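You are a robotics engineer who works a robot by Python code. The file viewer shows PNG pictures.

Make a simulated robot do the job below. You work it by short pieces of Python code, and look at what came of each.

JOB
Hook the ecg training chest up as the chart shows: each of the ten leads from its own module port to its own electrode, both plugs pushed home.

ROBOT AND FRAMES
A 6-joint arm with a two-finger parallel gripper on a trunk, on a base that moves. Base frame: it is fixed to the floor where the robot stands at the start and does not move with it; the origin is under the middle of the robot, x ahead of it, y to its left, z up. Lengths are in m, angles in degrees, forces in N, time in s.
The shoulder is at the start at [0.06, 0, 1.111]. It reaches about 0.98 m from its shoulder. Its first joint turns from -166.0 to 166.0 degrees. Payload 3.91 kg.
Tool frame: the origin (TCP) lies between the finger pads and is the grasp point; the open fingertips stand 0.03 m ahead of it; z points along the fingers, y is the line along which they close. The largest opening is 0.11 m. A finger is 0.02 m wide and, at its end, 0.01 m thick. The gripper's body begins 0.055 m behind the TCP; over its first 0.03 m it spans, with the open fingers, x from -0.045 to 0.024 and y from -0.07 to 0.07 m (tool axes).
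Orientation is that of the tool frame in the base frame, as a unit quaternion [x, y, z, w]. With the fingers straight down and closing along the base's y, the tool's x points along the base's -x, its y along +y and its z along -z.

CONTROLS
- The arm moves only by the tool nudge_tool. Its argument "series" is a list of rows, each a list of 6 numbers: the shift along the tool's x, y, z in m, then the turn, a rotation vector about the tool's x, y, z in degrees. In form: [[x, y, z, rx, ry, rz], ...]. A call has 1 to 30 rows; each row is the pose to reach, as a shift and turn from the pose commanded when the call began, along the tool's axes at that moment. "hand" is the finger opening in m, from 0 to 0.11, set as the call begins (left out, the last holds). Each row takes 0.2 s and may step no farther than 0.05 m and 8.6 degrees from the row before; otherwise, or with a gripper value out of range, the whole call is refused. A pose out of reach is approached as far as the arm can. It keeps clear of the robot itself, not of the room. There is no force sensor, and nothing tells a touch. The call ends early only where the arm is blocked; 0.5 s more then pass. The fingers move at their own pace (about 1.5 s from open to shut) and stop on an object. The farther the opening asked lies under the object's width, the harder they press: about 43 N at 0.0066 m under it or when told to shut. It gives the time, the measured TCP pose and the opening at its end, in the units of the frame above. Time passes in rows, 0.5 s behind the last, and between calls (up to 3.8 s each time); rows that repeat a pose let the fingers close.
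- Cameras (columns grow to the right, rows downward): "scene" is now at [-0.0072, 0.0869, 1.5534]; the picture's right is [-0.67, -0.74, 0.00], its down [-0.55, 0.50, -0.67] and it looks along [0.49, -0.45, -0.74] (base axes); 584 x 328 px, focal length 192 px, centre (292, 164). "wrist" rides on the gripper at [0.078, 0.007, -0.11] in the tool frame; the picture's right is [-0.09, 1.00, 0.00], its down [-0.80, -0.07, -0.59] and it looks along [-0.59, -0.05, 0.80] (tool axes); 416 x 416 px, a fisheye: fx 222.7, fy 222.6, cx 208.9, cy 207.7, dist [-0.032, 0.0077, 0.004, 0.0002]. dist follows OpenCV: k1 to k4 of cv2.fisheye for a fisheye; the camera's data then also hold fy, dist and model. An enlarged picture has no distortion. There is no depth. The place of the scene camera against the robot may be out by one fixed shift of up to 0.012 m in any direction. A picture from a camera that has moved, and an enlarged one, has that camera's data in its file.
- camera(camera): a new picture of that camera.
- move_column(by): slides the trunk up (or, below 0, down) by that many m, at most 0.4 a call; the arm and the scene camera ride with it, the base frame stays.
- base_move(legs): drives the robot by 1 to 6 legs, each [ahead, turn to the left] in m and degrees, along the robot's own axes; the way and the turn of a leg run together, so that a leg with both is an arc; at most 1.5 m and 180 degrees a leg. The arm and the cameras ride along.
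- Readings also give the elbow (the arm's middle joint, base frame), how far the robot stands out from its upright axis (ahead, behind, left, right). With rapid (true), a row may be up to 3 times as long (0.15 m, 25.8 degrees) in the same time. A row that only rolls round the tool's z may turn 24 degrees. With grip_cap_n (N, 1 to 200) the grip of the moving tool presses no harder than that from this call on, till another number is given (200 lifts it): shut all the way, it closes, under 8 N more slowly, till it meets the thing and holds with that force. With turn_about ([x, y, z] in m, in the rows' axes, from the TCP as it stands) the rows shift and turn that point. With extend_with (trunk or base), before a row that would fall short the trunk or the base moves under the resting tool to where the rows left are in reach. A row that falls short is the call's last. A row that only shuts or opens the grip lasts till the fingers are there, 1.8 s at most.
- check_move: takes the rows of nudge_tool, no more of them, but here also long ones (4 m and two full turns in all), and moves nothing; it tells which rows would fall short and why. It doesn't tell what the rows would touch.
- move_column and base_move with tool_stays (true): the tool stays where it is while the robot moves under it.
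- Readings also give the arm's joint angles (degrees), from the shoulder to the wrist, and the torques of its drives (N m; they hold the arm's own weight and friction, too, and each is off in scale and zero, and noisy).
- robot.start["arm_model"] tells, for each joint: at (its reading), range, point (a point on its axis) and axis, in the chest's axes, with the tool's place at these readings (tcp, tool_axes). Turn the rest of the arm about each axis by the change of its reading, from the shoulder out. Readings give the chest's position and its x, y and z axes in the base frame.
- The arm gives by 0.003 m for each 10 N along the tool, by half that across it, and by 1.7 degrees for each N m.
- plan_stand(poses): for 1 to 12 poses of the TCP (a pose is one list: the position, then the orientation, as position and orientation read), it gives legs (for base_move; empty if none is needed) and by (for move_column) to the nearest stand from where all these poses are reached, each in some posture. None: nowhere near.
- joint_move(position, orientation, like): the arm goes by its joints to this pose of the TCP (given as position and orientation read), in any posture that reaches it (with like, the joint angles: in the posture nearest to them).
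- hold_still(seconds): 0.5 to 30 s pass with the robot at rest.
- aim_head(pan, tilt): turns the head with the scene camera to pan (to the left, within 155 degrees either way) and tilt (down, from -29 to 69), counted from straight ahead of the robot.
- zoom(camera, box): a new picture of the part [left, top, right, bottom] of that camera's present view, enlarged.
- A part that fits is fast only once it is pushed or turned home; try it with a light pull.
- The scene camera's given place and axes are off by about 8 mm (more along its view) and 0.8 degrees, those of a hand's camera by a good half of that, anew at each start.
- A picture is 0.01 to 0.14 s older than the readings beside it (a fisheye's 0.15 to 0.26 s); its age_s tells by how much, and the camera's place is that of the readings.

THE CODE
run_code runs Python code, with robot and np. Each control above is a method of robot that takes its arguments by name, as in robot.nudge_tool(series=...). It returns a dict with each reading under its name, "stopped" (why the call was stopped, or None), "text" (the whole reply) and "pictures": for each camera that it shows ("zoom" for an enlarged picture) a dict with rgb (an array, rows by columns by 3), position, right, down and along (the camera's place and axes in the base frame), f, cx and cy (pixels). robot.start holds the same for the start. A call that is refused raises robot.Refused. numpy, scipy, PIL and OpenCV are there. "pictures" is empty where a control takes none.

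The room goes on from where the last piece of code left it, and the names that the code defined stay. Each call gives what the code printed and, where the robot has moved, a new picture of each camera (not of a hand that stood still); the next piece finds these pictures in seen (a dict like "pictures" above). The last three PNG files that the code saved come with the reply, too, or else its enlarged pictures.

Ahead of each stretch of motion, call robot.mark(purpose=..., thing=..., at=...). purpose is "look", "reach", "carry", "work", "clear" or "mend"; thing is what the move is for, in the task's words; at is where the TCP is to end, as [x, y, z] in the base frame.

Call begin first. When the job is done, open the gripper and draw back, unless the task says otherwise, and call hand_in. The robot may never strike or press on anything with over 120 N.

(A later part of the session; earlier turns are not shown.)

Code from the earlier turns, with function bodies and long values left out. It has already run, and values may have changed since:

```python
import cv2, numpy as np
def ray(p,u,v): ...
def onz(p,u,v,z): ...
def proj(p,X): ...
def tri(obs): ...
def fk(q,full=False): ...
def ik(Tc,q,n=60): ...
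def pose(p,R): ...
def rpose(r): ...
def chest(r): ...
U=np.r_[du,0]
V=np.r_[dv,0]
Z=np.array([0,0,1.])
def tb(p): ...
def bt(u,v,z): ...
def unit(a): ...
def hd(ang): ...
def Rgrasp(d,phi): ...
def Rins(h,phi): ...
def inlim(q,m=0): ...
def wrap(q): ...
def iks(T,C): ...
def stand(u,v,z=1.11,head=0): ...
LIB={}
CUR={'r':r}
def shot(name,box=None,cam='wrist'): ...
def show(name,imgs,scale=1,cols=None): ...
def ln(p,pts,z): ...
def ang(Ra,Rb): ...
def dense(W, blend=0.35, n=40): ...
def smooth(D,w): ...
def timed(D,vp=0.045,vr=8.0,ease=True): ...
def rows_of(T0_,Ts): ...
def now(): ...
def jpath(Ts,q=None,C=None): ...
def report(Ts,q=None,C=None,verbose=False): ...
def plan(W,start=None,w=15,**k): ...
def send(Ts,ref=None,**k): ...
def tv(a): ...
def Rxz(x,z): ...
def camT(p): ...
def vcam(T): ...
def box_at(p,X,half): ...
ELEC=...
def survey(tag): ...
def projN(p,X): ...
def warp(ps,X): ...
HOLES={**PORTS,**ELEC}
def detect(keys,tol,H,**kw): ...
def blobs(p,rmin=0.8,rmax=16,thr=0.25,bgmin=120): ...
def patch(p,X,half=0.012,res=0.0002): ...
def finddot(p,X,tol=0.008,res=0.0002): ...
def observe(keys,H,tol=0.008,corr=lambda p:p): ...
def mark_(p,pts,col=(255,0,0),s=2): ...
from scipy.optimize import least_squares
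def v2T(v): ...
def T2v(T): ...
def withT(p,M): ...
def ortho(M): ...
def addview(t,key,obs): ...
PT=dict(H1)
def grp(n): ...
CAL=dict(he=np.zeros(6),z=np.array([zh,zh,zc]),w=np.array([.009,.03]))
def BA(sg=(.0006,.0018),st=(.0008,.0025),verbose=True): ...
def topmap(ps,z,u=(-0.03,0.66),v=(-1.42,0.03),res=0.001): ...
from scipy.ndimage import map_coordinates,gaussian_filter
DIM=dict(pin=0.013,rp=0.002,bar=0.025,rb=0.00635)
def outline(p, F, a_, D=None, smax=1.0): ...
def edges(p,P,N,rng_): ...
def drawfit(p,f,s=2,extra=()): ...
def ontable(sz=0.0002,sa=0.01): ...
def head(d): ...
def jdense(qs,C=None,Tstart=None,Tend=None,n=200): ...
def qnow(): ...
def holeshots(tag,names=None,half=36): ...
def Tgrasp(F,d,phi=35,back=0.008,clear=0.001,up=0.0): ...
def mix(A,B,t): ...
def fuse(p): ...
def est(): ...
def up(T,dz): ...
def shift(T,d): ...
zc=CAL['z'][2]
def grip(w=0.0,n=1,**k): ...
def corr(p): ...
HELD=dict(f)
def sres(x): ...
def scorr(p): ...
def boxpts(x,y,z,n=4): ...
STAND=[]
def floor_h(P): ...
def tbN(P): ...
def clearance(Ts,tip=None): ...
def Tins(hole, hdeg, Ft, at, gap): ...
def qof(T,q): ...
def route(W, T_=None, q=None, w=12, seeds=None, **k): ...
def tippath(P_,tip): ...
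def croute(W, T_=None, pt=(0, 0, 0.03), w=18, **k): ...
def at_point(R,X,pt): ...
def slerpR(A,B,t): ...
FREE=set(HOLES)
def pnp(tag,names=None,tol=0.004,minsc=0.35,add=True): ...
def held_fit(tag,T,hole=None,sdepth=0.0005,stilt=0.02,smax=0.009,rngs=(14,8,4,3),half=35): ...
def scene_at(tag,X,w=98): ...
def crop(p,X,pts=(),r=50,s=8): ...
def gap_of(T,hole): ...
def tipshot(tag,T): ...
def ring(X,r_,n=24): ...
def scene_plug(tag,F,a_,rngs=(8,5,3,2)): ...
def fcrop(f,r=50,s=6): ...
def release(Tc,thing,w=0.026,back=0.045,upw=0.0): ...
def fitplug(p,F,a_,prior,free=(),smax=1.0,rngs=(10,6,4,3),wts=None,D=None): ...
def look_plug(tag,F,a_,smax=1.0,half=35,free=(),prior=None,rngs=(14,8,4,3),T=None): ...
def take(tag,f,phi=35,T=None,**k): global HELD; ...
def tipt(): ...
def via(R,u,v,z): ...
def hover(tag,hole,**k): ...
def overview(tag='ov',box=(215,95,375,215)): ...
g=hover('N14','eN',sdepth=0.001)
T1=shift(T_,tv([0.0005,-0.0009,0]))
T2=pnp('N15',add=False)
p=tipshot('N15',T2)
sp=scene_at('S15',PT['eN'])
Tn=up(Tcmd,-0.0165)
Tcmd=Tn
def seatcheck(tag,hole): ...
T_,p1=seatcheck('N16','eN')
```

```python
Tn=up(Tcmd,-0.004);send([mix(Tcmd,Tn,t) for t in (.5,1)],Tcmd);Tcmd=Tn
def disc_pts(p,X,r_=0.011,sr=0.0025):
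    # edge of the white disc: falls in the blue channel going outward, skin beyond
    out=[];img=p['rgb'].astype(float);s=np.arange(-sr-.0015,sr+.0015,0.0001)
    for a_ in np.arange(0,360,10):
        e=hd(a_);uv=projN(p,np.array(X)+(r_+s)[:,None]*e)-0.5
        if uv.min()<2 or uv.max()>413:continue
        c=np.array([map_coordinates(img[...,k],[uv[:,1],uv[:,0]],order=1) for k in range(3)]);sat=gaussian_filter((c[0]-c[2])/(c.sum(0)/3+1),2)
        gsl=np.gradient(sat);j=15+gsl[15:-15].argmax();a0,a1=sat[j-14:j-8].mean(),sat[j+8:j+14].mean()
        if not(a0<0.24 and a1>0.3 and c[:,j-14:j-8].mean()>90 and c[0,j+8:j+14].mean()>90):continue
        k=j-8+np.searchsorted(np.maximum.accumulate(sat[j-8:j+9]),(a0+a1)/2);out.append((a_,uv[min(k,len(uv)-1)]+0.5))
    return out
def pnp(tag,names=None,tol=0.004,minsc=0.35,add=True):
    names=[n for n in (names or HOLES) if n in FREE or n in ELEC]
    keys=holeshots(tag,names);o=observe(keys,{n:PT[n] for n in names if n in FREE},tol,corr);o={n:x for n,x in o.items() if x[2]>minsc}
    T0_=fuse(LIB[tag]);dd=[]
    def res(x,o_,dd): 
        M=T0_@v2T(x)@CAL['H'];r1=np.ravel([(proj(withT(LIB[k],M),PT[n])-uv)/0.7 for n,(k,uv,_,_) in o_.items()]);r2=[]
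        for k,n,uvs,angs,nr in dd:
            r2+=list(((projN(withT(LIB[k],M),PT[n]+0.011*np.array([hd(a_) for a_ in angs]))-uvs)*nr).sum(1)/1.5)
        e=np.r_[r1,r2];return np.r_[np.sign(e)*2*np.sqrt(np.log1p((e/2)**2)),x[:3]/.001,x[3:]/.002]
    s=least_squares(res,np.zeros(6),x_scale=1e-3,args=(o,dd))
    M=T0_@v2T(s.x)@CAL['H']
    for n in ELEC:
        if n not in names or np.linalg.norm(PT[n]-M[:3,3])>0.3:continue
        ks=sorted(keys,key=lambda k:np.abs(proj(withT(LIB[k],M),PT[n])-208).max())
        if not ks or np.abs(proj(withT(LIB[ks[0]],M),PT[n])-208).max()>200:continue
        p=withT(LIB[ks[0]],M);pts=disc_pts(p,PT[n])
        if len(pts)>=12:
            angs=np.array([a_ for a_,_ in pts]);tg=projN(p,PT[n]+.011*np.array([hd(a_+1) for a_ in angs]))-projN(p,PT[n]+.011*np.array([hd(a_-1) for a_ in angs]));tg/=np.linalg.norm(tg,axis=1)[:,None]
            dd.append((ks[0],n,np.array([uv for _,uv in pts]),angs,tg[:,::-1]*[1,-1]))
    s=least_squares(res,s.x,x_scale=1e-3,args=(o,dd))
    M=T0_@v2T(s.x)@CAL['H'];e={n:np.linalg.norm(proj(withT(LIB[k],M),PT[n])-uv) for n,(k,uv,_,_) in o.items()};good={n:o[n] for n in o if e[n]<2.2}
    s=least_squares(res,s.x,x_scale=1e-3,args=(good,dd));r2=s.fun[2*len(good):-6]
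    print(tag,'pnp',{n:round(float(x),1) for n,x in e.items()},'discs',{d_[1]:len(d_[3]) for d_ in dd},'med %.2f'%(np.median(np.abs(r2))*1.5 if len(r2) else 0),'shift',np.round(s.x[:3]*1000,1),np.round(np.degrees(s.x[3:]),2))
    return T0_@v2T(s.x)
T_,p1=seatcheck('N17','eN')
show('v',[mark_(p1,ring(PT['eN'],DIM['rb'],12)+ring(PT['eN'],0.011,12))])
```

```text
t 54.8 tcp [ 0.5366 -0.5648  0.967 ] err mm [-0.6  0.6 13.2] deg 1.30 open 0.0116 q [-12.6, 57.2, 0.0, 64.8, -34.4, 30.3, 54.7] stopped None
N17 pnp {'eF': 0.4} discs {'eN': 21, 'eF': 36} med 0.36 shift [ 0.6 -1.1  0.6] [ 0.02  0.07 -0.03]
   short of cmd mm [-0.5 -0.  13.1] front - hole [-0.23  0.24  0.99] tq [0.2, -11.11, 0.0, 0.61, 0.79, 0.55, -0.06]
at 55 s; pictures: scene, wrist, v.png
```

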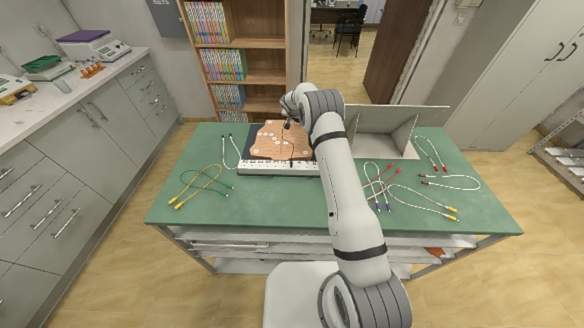

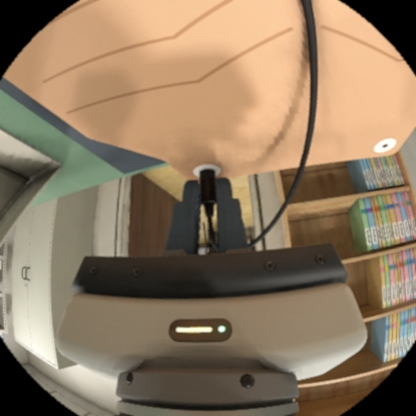

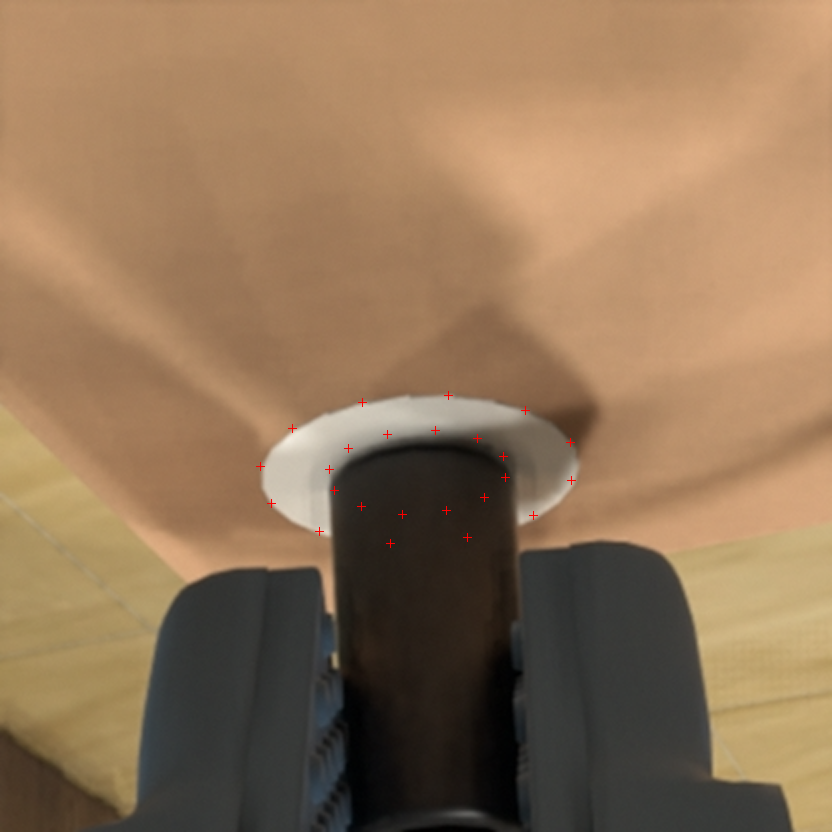

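```python
Tn=up(Tcmd,-0.003);send([mix(Tcmd,Tn,t) for t in (.5,1)],Tcmd);Tcmd=Tn
T_,p2=seatcheck('N18','eN')
show('v',[crop(p1,PT['eN'],ring(PT['eN'],DIM['rb'],12),90,4),crop(p2,PT['eN'],ring(PT['eN'],DIM['rb'],12),90,4)])
```

```text
t 55.4 tcp [ 0.5364 -0.5647  0.9668] err mm [-0.8  0.7 16. ] deg 1.53 open 0.0116 q [-12.6, 57.2, 0.0, 64.9, -34.9, 30.0, 55.2] stopped None
N18 pnp {'eF': 0.4} discs {'eN': 21, 'eF': 36} med 0.45 shift [ 0.1 -1.6  0.8] [ 0.05  0.06 -0.04]
   short of cmd mm [-0.6 -0.  15.9] front - hole [-0.15  0.28  0.88] tq [-0.08, -7.99, 0.08, 2.6, 1.08, 0.81, -0.06]
at 55 s; pictures: scene, wrist, v.png
```

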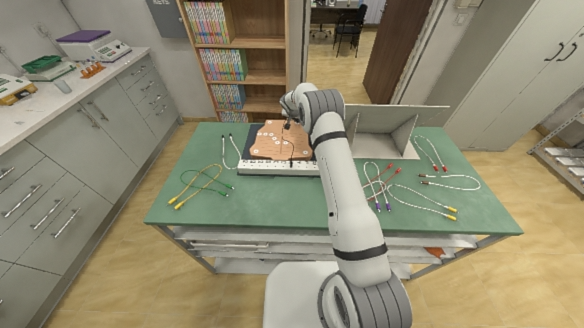

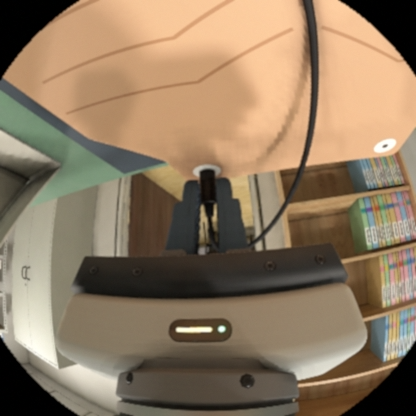

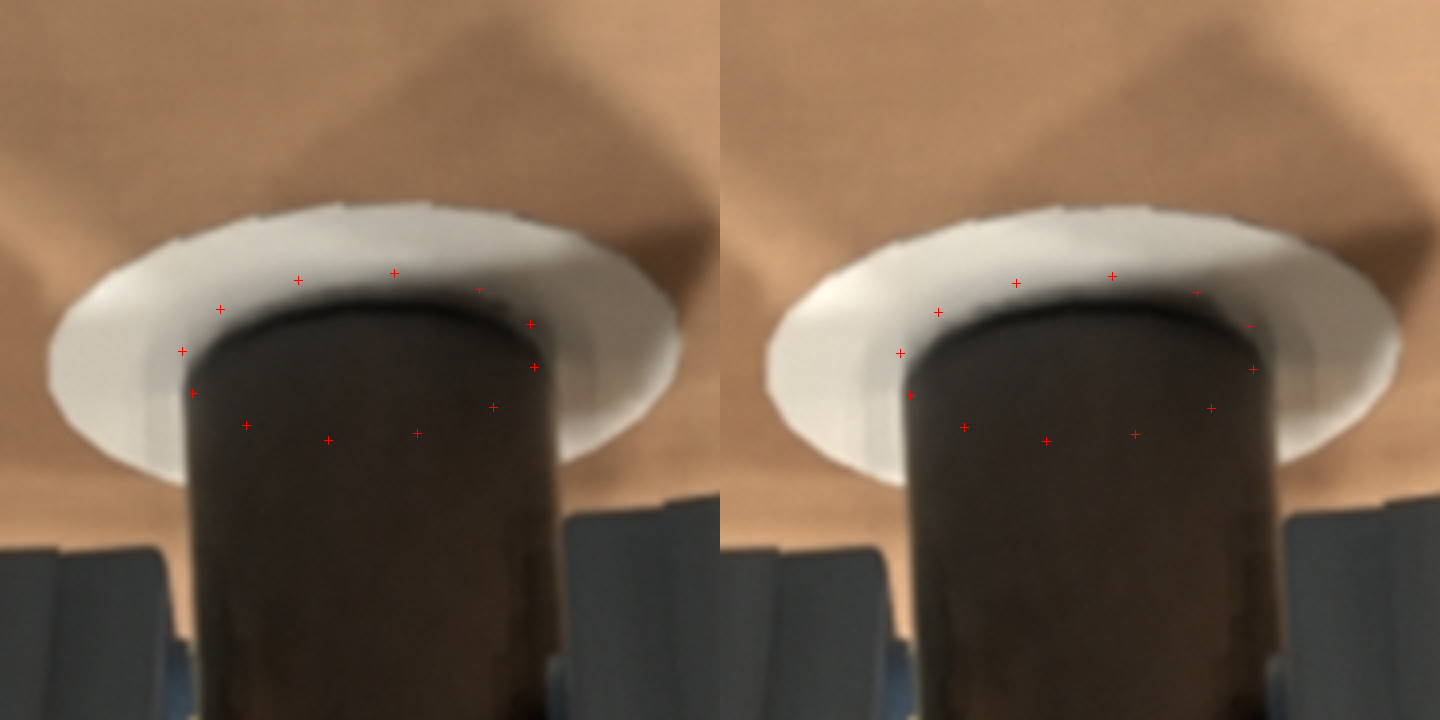

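```python
Tp=Tcmd.copy();Tp[2,3]=T_[2,3]+0.002
send([mix(Tcmd,Tp,0.5),mix(Tcmd,Tp,0.85),Tp],Tcmd);Tcmd=Tp
T_,p3=seatcheck('N19','eN')
show('v',[crop(p2,PT['eN'],ring(PT['eN'],DIM['rb'],12),90,4),crop(p3,PT['eN'],ring(PT['eN'],DIM['rb'],12),90,4)])
```

```text
t 56.2 tcp [ 0.5366 -0.5646  0.9672] err mm [-0.5  0.8 -1.5] deg 0.30 open 0.0116 q [-12.5, 56.8, 0.0, 64.7, -32.6, 31.2, 52.9] stopped None
N19 pnp {'eF': 0.4} discs {'eN': 20, 'eF': 36} med 0.30 shift [-0.4 -0.8 -0.1] [ 0.05  0.03 -0.09]
   short of cmd mm [-0.2  0.  -1.8] front - hole [-0.59  0.41  0.73] tq [1.63, -26.45, 0.04, -8.04, -0.25, 0.09, -0.11]
at 56 s; pictures: scene, wrist, v.png
```

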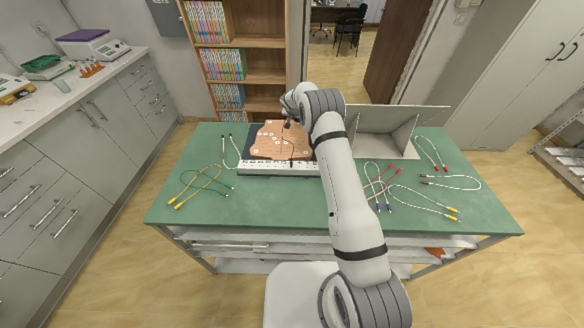

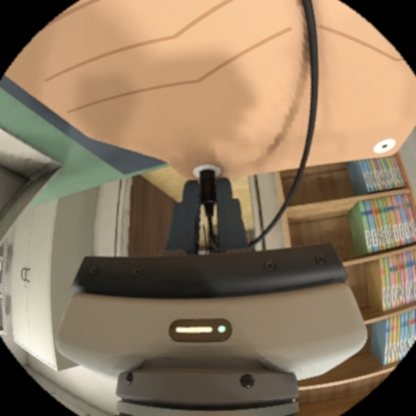

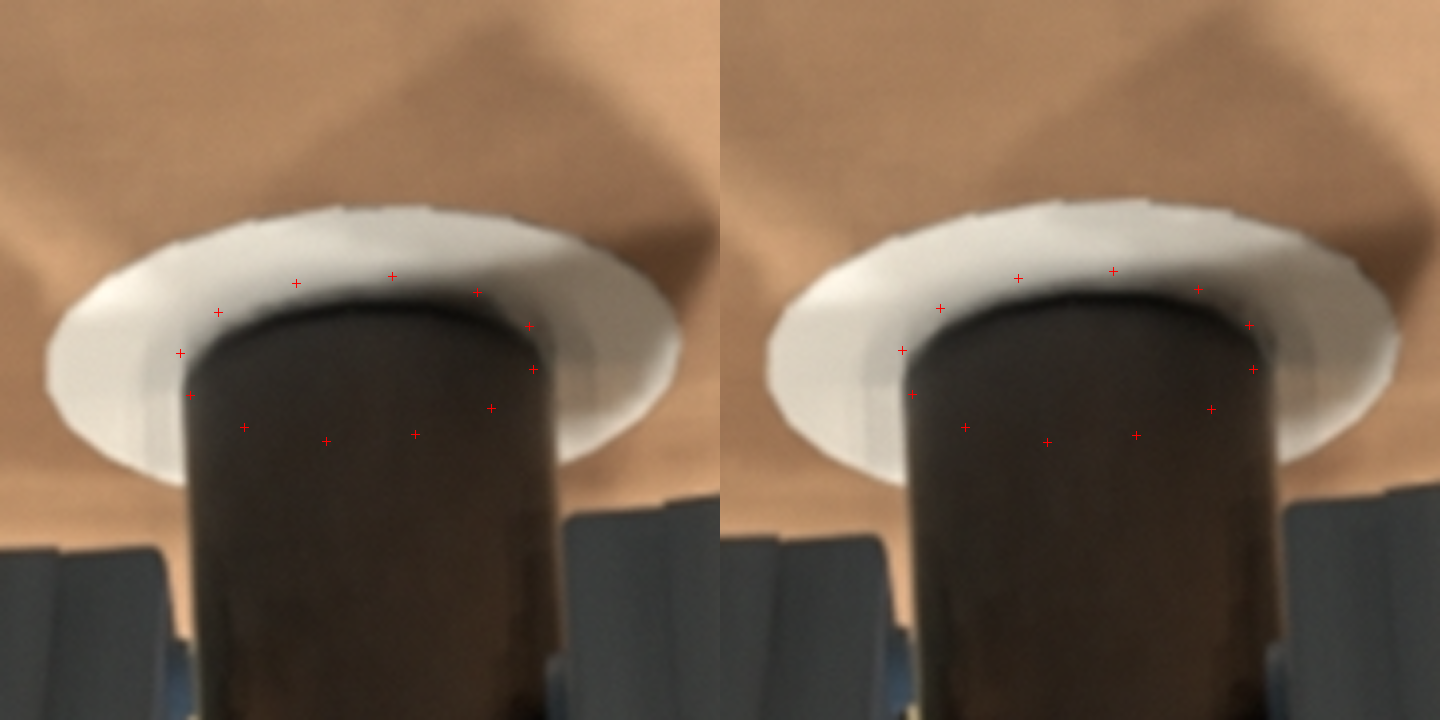

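```python
STAND.append('eN')
Tr=release(Tcmd,'black lead (N), plug in electrode N')
def standing(tag,hole,T=None):
    T=pnp(tag,add=False) if T is None else T;M=T@CAL['H']
    p=withT(shot(tag+'_s'+hole,box_at(withT(LIB[tag],M),PT[hole]+0.013*Z,35)),M)
    X=PT[hole];pr=lambda F,a_:np.r_[(F-X)[:2]/0.0002,a_[:2]/0.01]
    f=fitplug(p,X+0.0004*Z,-Z,pr,free=('bar',),rngs=(8,5,3),wts=dict(b=1,p=0,f=.8,r=.8,t=0));f['p']=p
    print(hole,'front mm',np.round(1000*(tb(f['F'])-tb(X)),2),'rear z %.2f'%(1000*(f['F'][2]-X[2]+f['D']['bar'])),'lean',np.round(np.degrees([f['a']@U,f['a']@V]),1));return f
f=standing('N20','eN');show('v',[drawfit(f['p'],f,extra=ring(PT['eN'],.011,8))]);overview();
```

```text
t 57.8 tcp [ 0.512  -0.56    1.0066] err mm [-0.4 -1.2  1. ] deg 0.30 open 0.0255 q [-13.4, 50.7, 0.0, 70.7, -33.0, 31.7, 53.9] stopped None
N20 pnp {'eF': 0.2, 'e3': 0.4, 'e4': 0.5, 'e5': 0.5} discs {'eN': 28, 'eF': 36, 'e3': 21, 'e4': 36, 'e5': 36} med 0.47 shift [ 0.5 -0.1  1.3] [ 0.13 -0.11  0.07]
eN front mm [-0.15  0.12  0.45] rear z 26.51 lean [ 0.3 -0.2]
at 58 s; pictures: scene, wrist, v.png, v2.png
```

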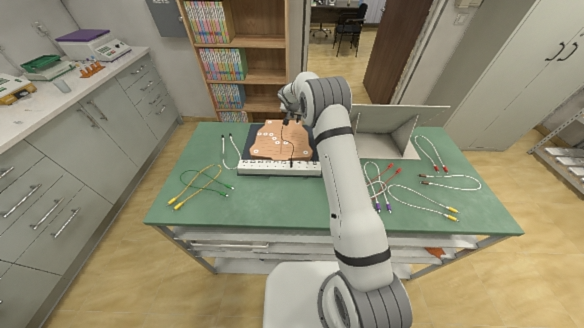

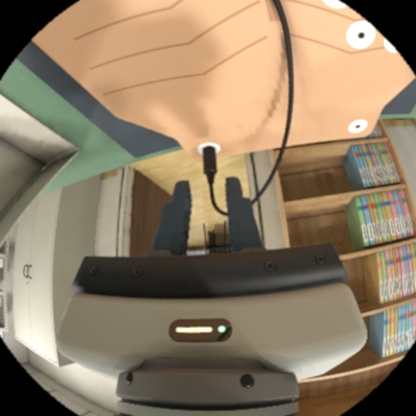

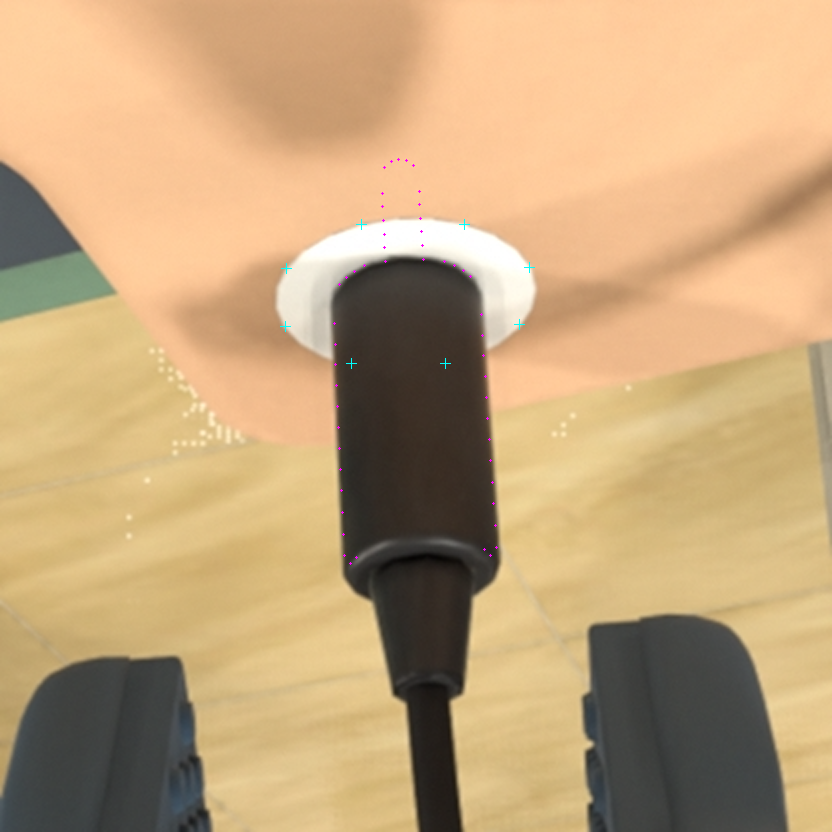

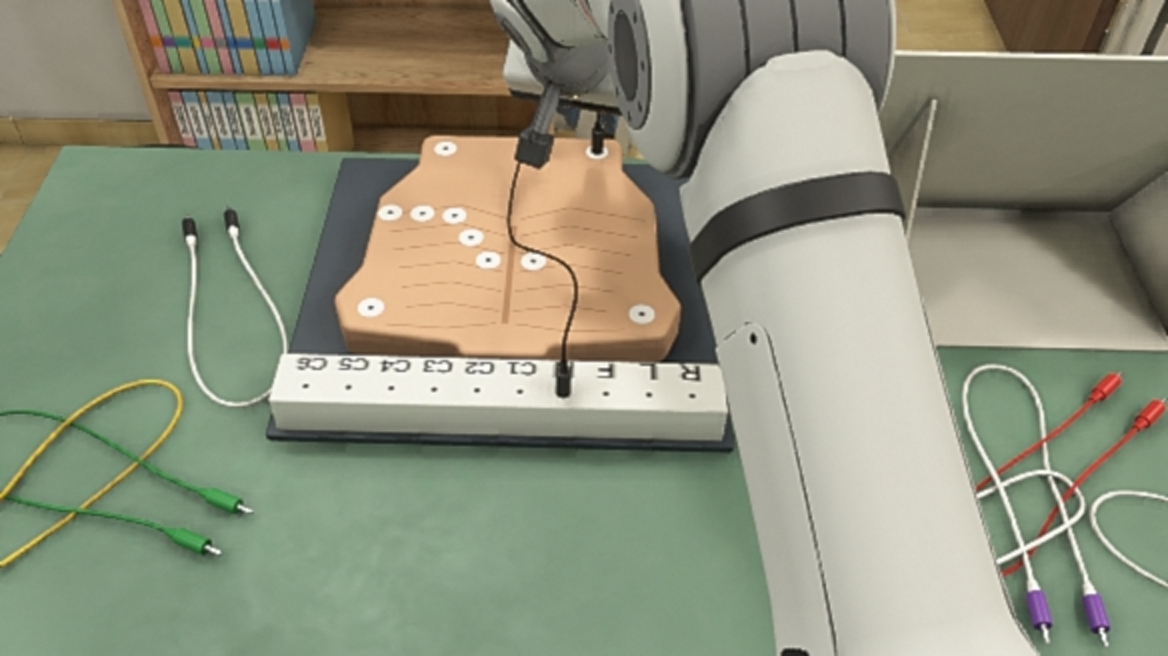

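```python
def pick(p,tip,back,rngs=(6,4,3,2)):
    A_=onz(p,*tip,zc);B_=onz(p,*back,zc);d_=unit(A_-B_)
    f=fitplug(p,(A_+B_)/2+0.006*d_,d_,ontable(0.00005,0.002),rngs=rngs,wts=dict(b=1,p=.02,f=.8,r=.6,t=.1));f['p']=p;return f
show('v',[LIB['S_3']],2)
P1_,P2_=scorr(LIB['S_1']),scorr(LIB['S_2']);PLG={}
for n,(p,t,b,s) in dict(wp1=(P1_,(906,565),(797,523),2.5),wp2=(P1_,(971,487),(866,446),2.5),r1=(P1_,(492,132),(505,190),2.5),r2=(P1_,(598,109),(613,166),2.5),
   wy1=(P2_,(731,314),(675,333),1.6),wy2=(P2_,(767,346),(711,366),1.6),wb1=(P2_,(393,324),(437,289),1.6),wb2=(P2_,(445,345),(490,309),1.6),wr1=(P2_,(461,229),(408,212),1.6),wr2=(P2_,(496,199),(445,183),1.6)).items():
    PLG[n]=pick(p,np.array(t)/s,np.array(b)/s);print(n,tb(PLG[n]['F']),round(head(PLG[n]['a'])),round(PLG[n]['rms'],2))
```

```text
wp1 [ 0.0686 -0.8854  0.8856] 176 0.44
wp2 [ 0.0664 -0.9254  0.8856] 175 0.46
r1 [ 0.3043 -1.0134  0.8856] -48 0.21
r2 [ 0.2749 -1.0402  0.8856] -48 0.13
wy1 [ 0.0662 -1.1808  0.8856] -124 0.45
wy2 [ 0.0328 -1.1601  0.8856] -122 0.61
wb1 [ 0.2441 -1.1105  0.8856] 60 0.81
wb2 [ 0.202  -1.1106  0.8856] 69 0.57
wr1 [ 0.2638 -1.2073  0.8856] 172 0.32
wr2 [ 0.2595 -1.2463  0.8856] 170 0.35
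at 58 s; pictures: v.png
```

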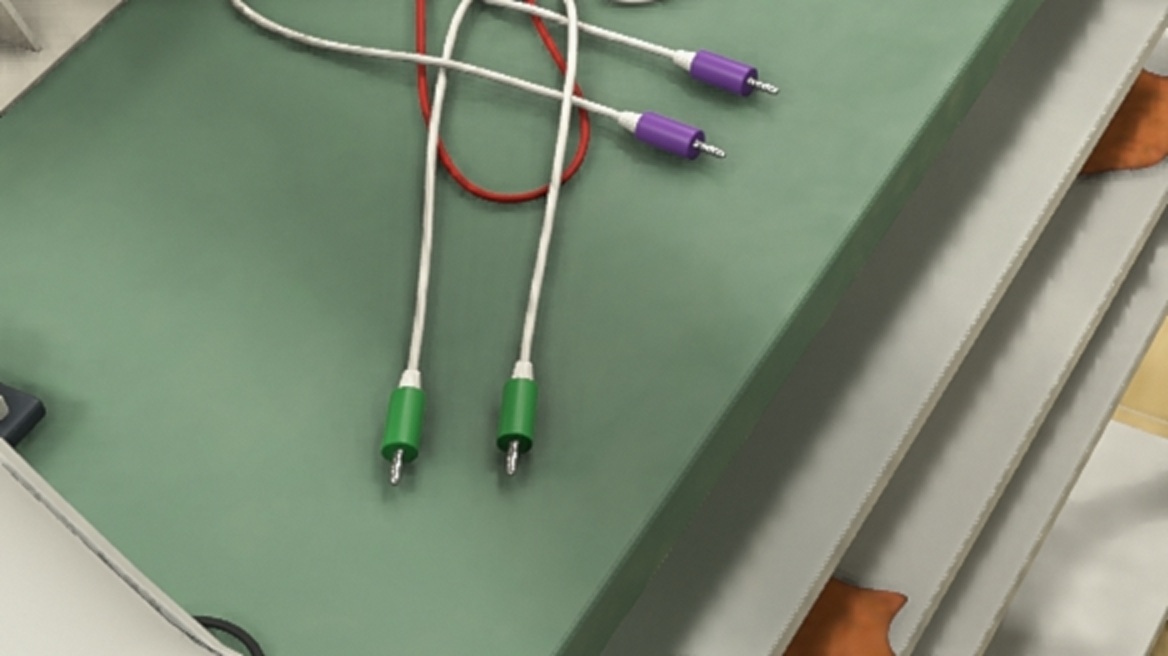

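```python
P3_=scorr(LIB['S_3'])
PLG['wg1']=pick(P3_,(394/2,484/2),(407/2,388/2));PLG['wg2']=pick(P3_,(512/2,474/2),(521/2,379/2))
ov=scorr(LIB['ov']);f1=pick(ov,(1047/2,643/2),(1036/2,592/2));f2=pick(ov,(1106/2,646/2),(1093/2,595/2))
print(tb(f1['F']),head(f1['a']),tb(f2['F']),head(f2['a']));off=(f1['F']-PLG['wp1']['F']+f2['F']-PLG['wp2']['F'])/2;print(off)
for n in PLG:PLG[n]['F']=PLG[n]['F']+off*[1,1,0]
for n in('wg1','wg2'):print(n,tb(PLG[n]['F']),head(PLG[n]['a']))
Tg=Tgrasp(PLG['wg2']['F'],PLG['wg2']['a']);T_=est()
T1=up(shift(T_,tv([-0.12,-0.02,0])),0.09)
P_,T_=route([T1,up(Tg,0.13),up(Tg,0.03)],T_,seeds=[None,[29,40,0,114,25,68,8],None]);report(P_,verbose=True);print(clearance(P_,[0,0,.03]))
```

```text
[ 0.0591 -0.8886  0.8856] -170.92467864896972 [ 0.0614 -0.9285  0.8856] -173.483601875808
[-0.0079 -0.0005  0.    ]
wg1 [ 0.0819 -0.714   0.8856] 118.92442872966348
wg2 [ 0.0461 -0.7332  0.8856] 118.06518016140481
23 rows; lim ok True ikerr 0.0000 maxstep [3 6 0 7 5 5 6] end [ 30  41   0 120  29  71  11]
[ 0.5022 -0.5595  1.0254] [-14  48   0  73 -34  31  55]
[ 0.4792 -0.5605  1.0618] [-14  42   0  79 -36  30  57]
[ 0.4506 -0.5652  1.0935] [-14  36   0  86 -37  30  59]
[ 0.4124 -0.5747  1.1073] [-15  30   0  93 -37  29  59]
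[ 0.3808 -0.5898  1.0837] [-14  28   0  98 -36  30  59]
[ 0.3568 -0.6169  1.0605] [-12  28   0 101 -34  32  58]
[ 0.3325 -0.6472  1.0419] [-10  28   0 103 -30  35  56]
[ 0.3058 -0.6771  1.0261] [ -7  28   0 106 -26  39  53]
[ 0.2772 -0.7041  1.0132] [ -4  28   0 107 -22  42  51]
[ 0.2479 -0.7266  1.0032] [ -1  28   0 109 -17  46  48]
[ 0.2187 -0.7445  0.9961] [  2  28   0 111 -13  50  46]
[ 0.1902 -0.7579  0.9916] [  6  28   0 112  -8  54  43]
[ 0.1632 -0.7671  0.9897] [  9  28   0 113  -4  57  41]
[ 0.1385 -0.7726  0.9903] [ 12  28   0 115   1  61  38]
[ 0.1166 -0.7749  0.9934] [ 15  28   0 116   5  65  35]
[ 0.098  -0.7748  0.9987] [ 19  28   0 117  10  69  32]
[ 0.0831 -0.7731  1.0061] [ 22  28   0 118  14  73  29]
[ 0.0719 -0.7706  1.0153] [ 25  28   0 119  19  76  26]
[ 0.0648 -0.768   1.0259] [ 28  28   0 120  23  80  22]
[ 0.0645 -0.7649  1.0251] [ 30  29   0 121  28  81  16]
[ 0.0656 -0.7647  0.982 ] [ 30  35   0 121  28  77  13]
[ 0.0644 -0.765   0.9497] [ 30  39   0 121  28  73  11]
[ 0.0633 -0.7654  0.9347] [ 30  41   0 120  29  71  11]
{'body': (50, 22), 'shell': (81, 22), 'cam': (120, 0), 'wrist': (88, 22), 'tip': (38, 22)}
at 58 s; pictures: none, as the robot has not moved
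```

```python
T1=at_point(slerpR(T_,Tg,0.15),bt(0.42,-0.59,1.06),[0,0,.03]);T2=at_point(slerpR(T_,Tg,0.85),bt(0.10,-0.745,1.0),[0,0,.03])
P_,T_=croute([T1,T2,up(Tg,0.03)],T_,w=25);Q=report(P_);print(clearance(P_,[0,0,.03]))
robot.mark(purpose='reach',thing='white lead with green plugs (C3), first plug',at=Tg[:3,3].tolist())
assert all(inlim(q,2) for q in Q)
send(P_,T_,hand=0.03)
T_=pnp('G1',add=False);p=withT(shot('G1_z',[160,150,260,250]),T_@CAL['H']);show('v',[mark_(p,[PLG['wg2']['F'],PLG['wg1']['F']])])
```

```text
15 rows; lim ok True ikerr 0.0000 maxstep [5 6 0 6 8 4 5] end [ 30  41   0 120  29  71  11]
{'body': (50, 14), 'shell': (81, 14), 'cam': (122, 0), 'wrist': (88, 14), 'tip': (38, 14)}
t 61.3 tcp [ 0.0628 -0.7657  0.9366] err mm [-0.4 -0.3  1.9] deg 0.45 open 0.0304 q [30.0, 40.4, 0.0, 120.5, 28.6, 71.7, 10.7] stopped None
G1 pnp {'F': 0.4, 'C1': 0.1, 'C2': 0.0, 'C3': 0.2, 'C4': 0.3} discs {} med 0.00 shift [-0.9  0.2 -0.1] [ 0.04 -0.08  0.07]
at 61 s; pictures: scene, wrist, v.png
```

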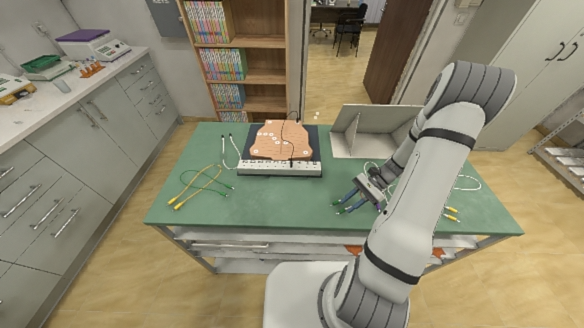

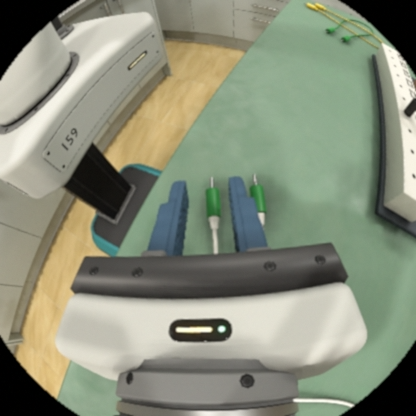

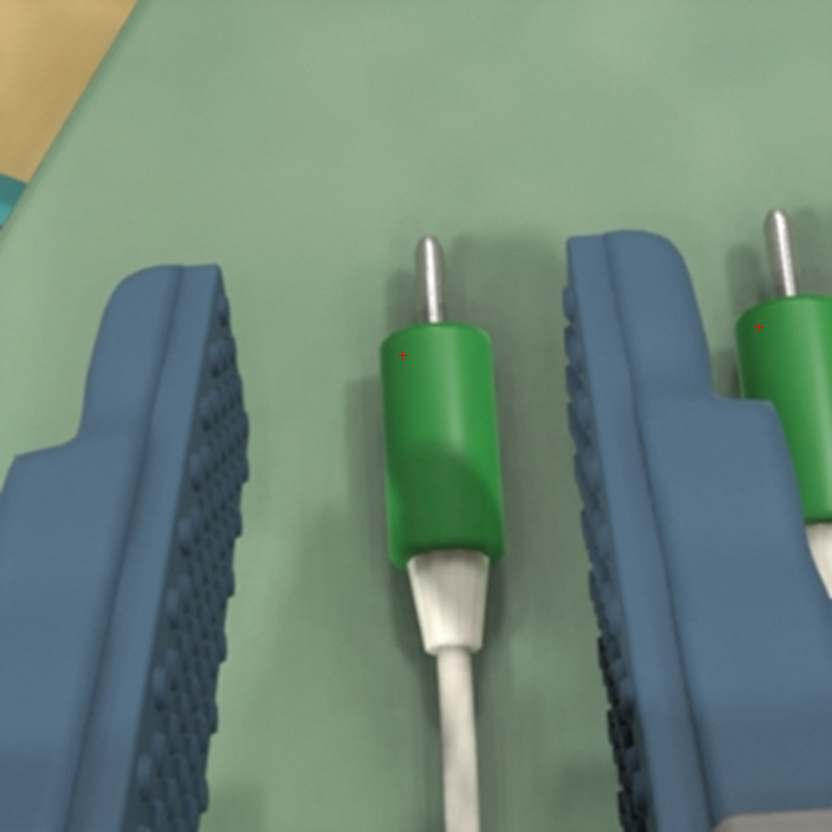

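```python
f0=pick(p,(214,118.5),(223.5,281));f=look_plug('G1',f0['F'],f0['a'],T=T_,rngs=(6,4,3))
g=take('G2',f,back=0.009);show('v',[drawfit(f['p'],f),drawfit(g['p'],g)])
```

```text
G1 F [ 0.0491 -0.7306  0.8856] head 118.1 az -0.000 rms 0.58 {'t': 2.6, 'f': -0.11, 'b': -0.34, 'r': 0.84, 'p': 2.4} {} in tool [-19.8548   1.8994  59.9846] [ 0.5702 -0.002   0.8215] corner 32.5
t 62.2 tcp [ 0.0634 -0.7619  0.9051] err mm [-2.4 -0.1  0.2] deg 0.21 open 0.0305 q [29.5, 44.5, 0.0, 120.0, 29.4, 68.3, 9.4] stopped None
t 63.0 open 0.0112 tcp [ 0.0649 -0.7621  0.905 ] None
G2 pnp {} discs {} med 0.00 shift [0. 0. 0.] [0. 0. 0.]
G2 F [ 0.0485 -0.7308  0.8856] head 118.7 az -0.000 rms 0.50 {'p': -0.48, 'f': 0.01, 'b': -0.17, 't': 1.91} {} in tool [ 3.8711 -0.221  40.8584] [ 0.5716 -0.0125  0.8204] corner 2.1
at 63 s; pictures: scene, wrist, v.png
```

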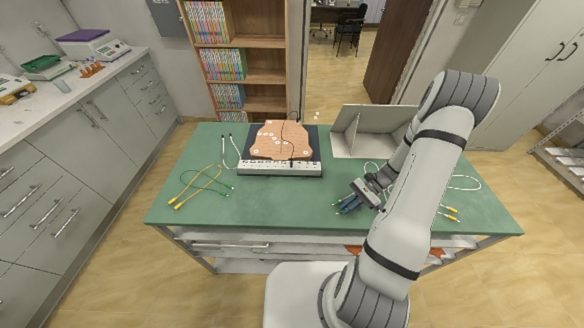

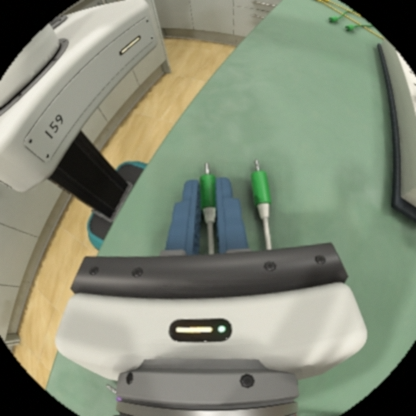

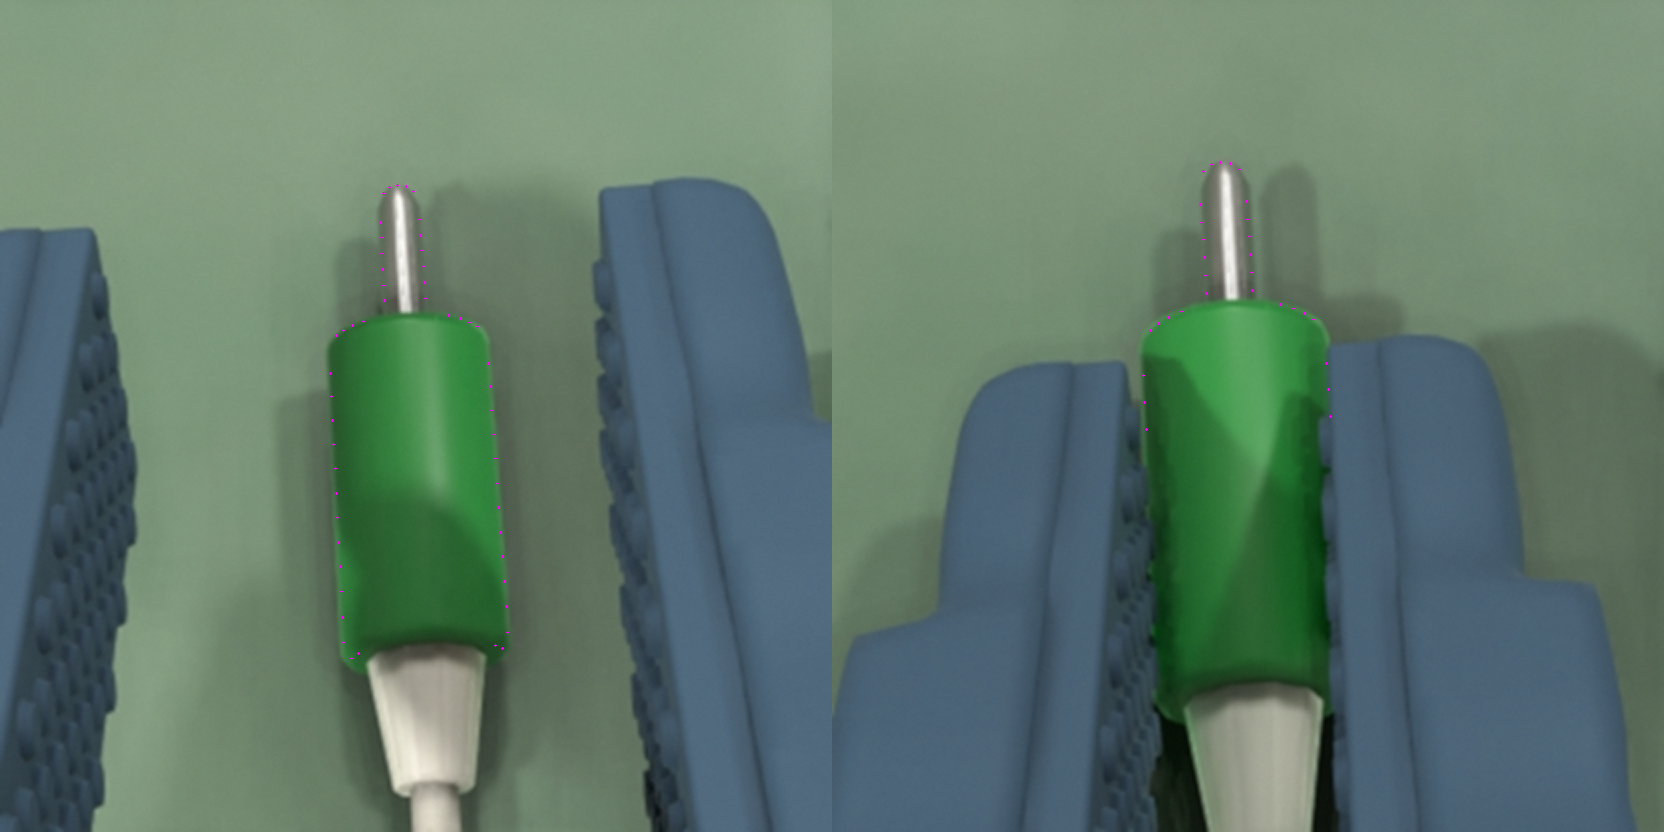

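```python
T_=g['T'];Th=Tins(PT['C3'],-60,HELD['Ft'],HELD['at'],0.008);Rv=slerpR(T_,Th,0.6)
W=[via(slerpR(T_,Th,0.1),0.055,-0.735,0.94),via(slerpR(T_,Th,0.45),0.10,-0.79,1.04),via(Rv,0.16,-0.86,1.12)]
P_,T_=croute(W,T_,w=25,vp=0.035);Q=report(P_);print(clearance(P_,tipt()))
robot.mark(purpose='carry',thing='white lead with green plugs (C3), draw it out of the heap',at=W[-1][:3,3].tolist())
send(P_,T_)
p=shot('G3_z',[100,10,310,220]);show('v',[p],2)
```

```text
11 rows; lim ok True ikerr 0.0000 maxstep [1 7 0 4 4 2 4] end [ 24   8   0 109   2  63  38]
{'body': (40, 0), 'shell': (71, 0), 'cam': (164, 0), 'wrist': (79, 0), 'tip': (20, 0)}
t 65.7 tcp [ 0.1595 -0.862   1.1601] err mm [-2.4  2.2 -0.7] deg 0.46 open 0.0112 q [23.4, 8.2, 0.0, 109.2, 1.0, 63.1, 38.4] stopped None
at 66 s; pictures: scene, wrist, v.png
```

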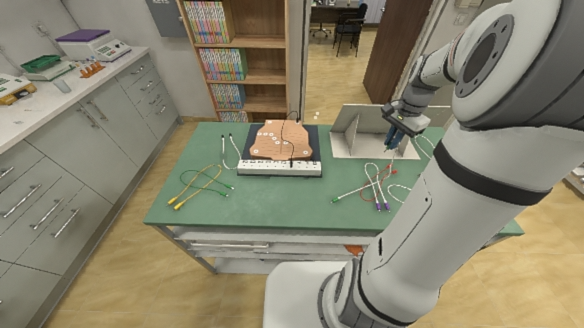

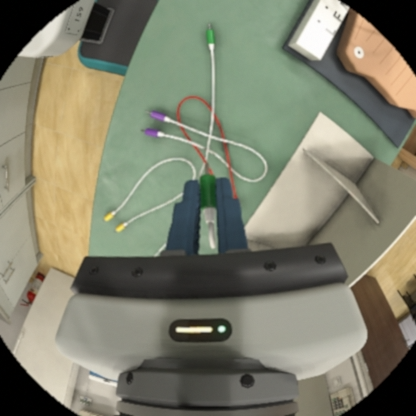

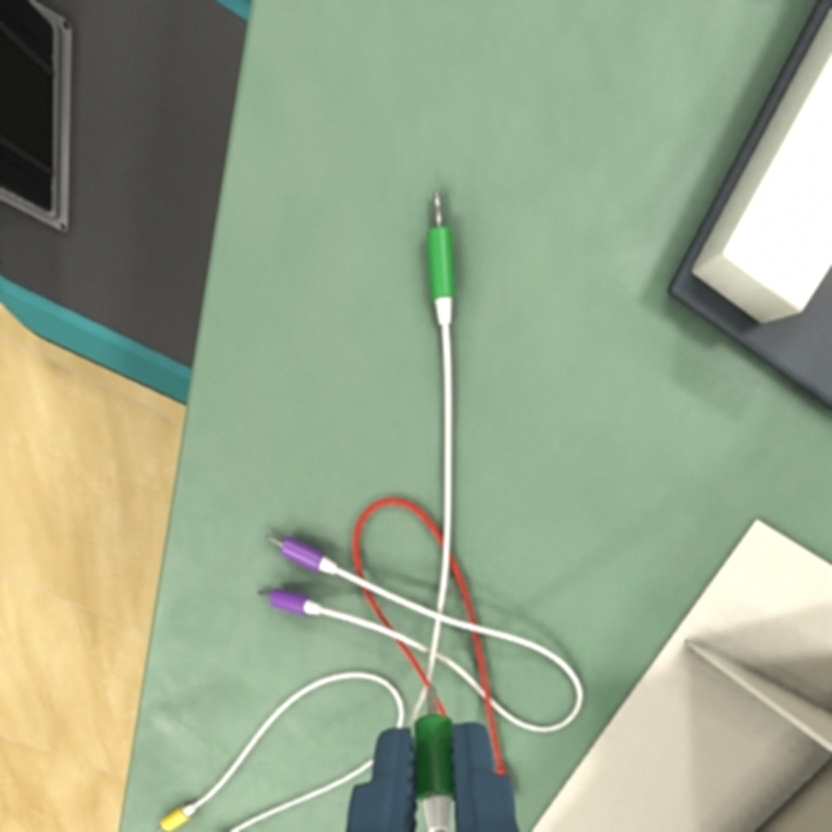

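```python
s_a=shot('S20',[320,130,430,222],'scene')
W=[via(Rv,0.15,-0.85,1.21)]
P_,T_=croute(W,vp=0.025);Q=report(P_);send(P_,T_)
s_b=shot('S21',[320,130,430,222],'scene');p=shot('G4_z',[130,60,290,220]);show('v',[s_a,s_b],1.5,1);show('v2',[p],2)
```

```text
6 rows; lim ok True ikerr 0.0000 maxstep [0 1 0 2 0 3 0] end [ 23   3   0 100   1  77  39]
t 67.3 tcp [ 0.1524 -0.8534  1.2534] err mm [0.4 0.9 2.6] deg 0.39 open 0.0113 q [23.0, 3.2, 0.0, 100.3, 1.6, 76.6, 38.8] stopped None
at 67 s; pictures: scene, wrist, v.png, v2.png
```

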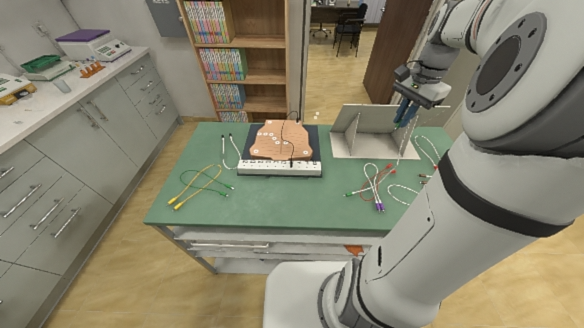

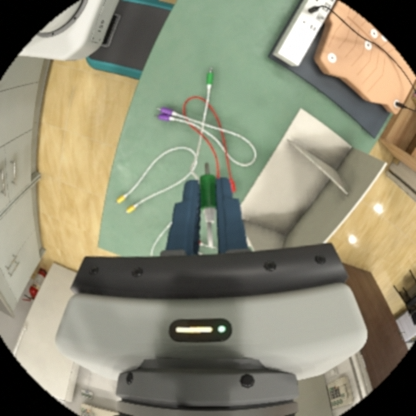

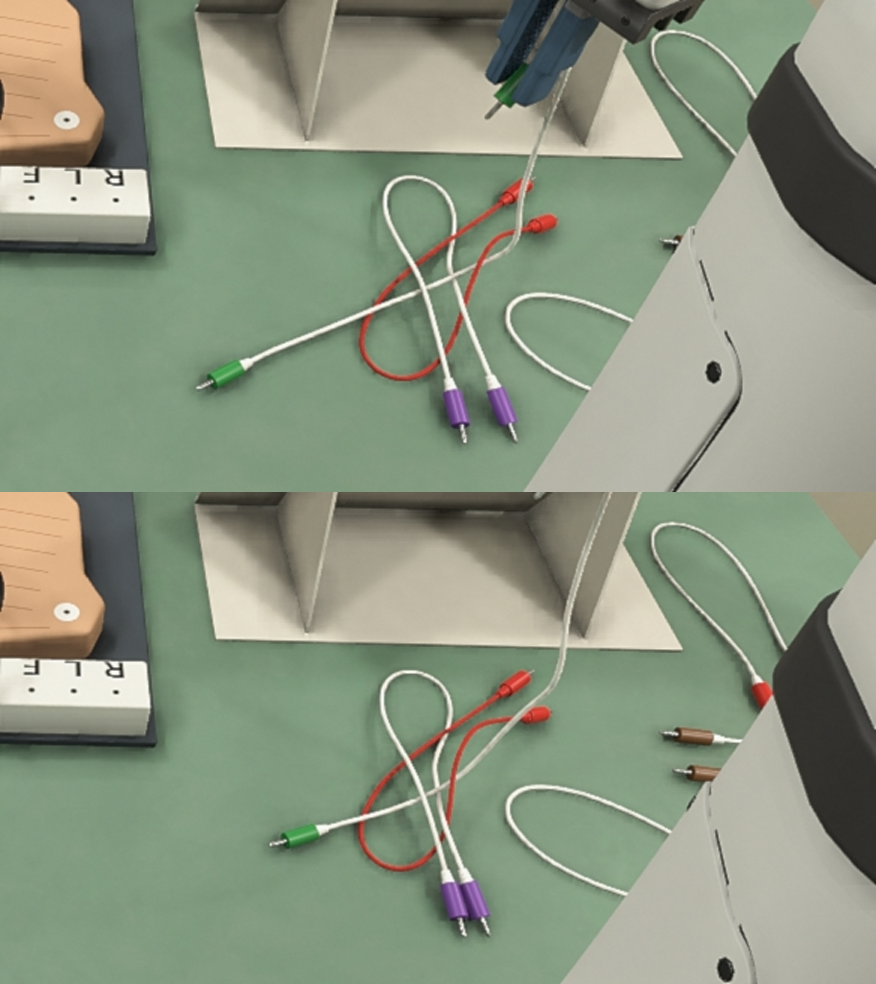

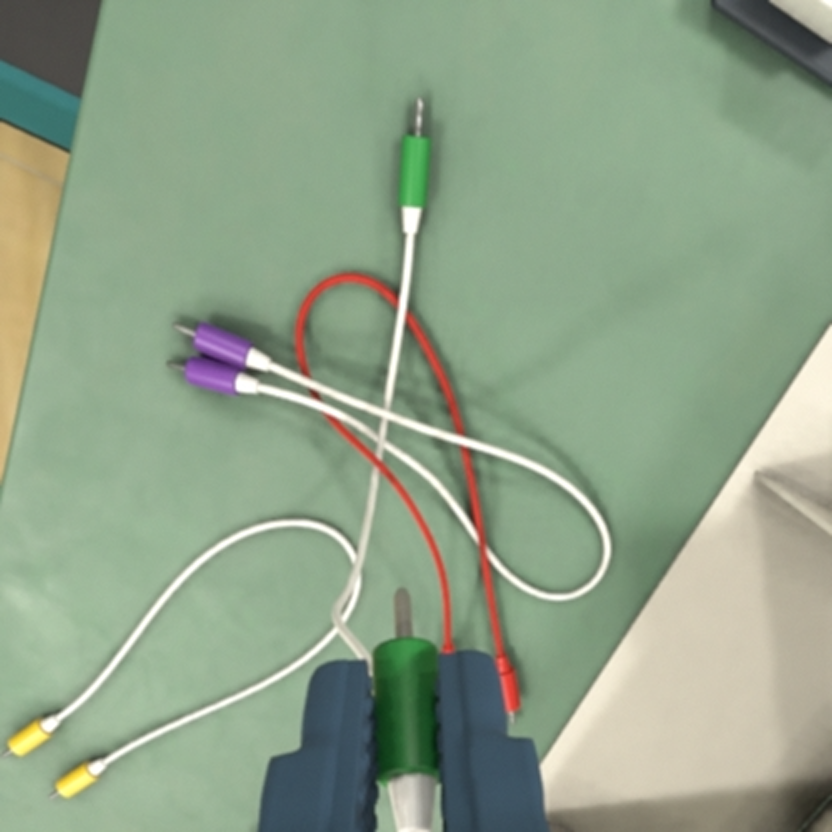

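```python
W=[via(Rv,0.17,-0.89,1.34)]
P_,T_=croute(W,vp=0.025);Q=report(P_);send(P_,T_)
s_b=shot('S22',[320,130,430,222],'scene');p=shot('G5_z',[140,60,280,200]);show('v',[s_b],2);show('v2',[p],2)
```

```text
7 rows; lim ok True ikerr 0.0000 maxstep [1 1 0 5 0 4 1] end [27  9  0 73  1 98 36]
t 69.2 tcp [ 0.1716 -0.8954  1.378 ] err mm [-0.4 -1.2 -2.8] deg 0.37 open 0.0113 q [26.9, 9.3, 0.0, 73.6, 1.4, 97.7, 35.6] stopped None
at 69 s; pictures: scene, wrist, v.png, v2.png
```

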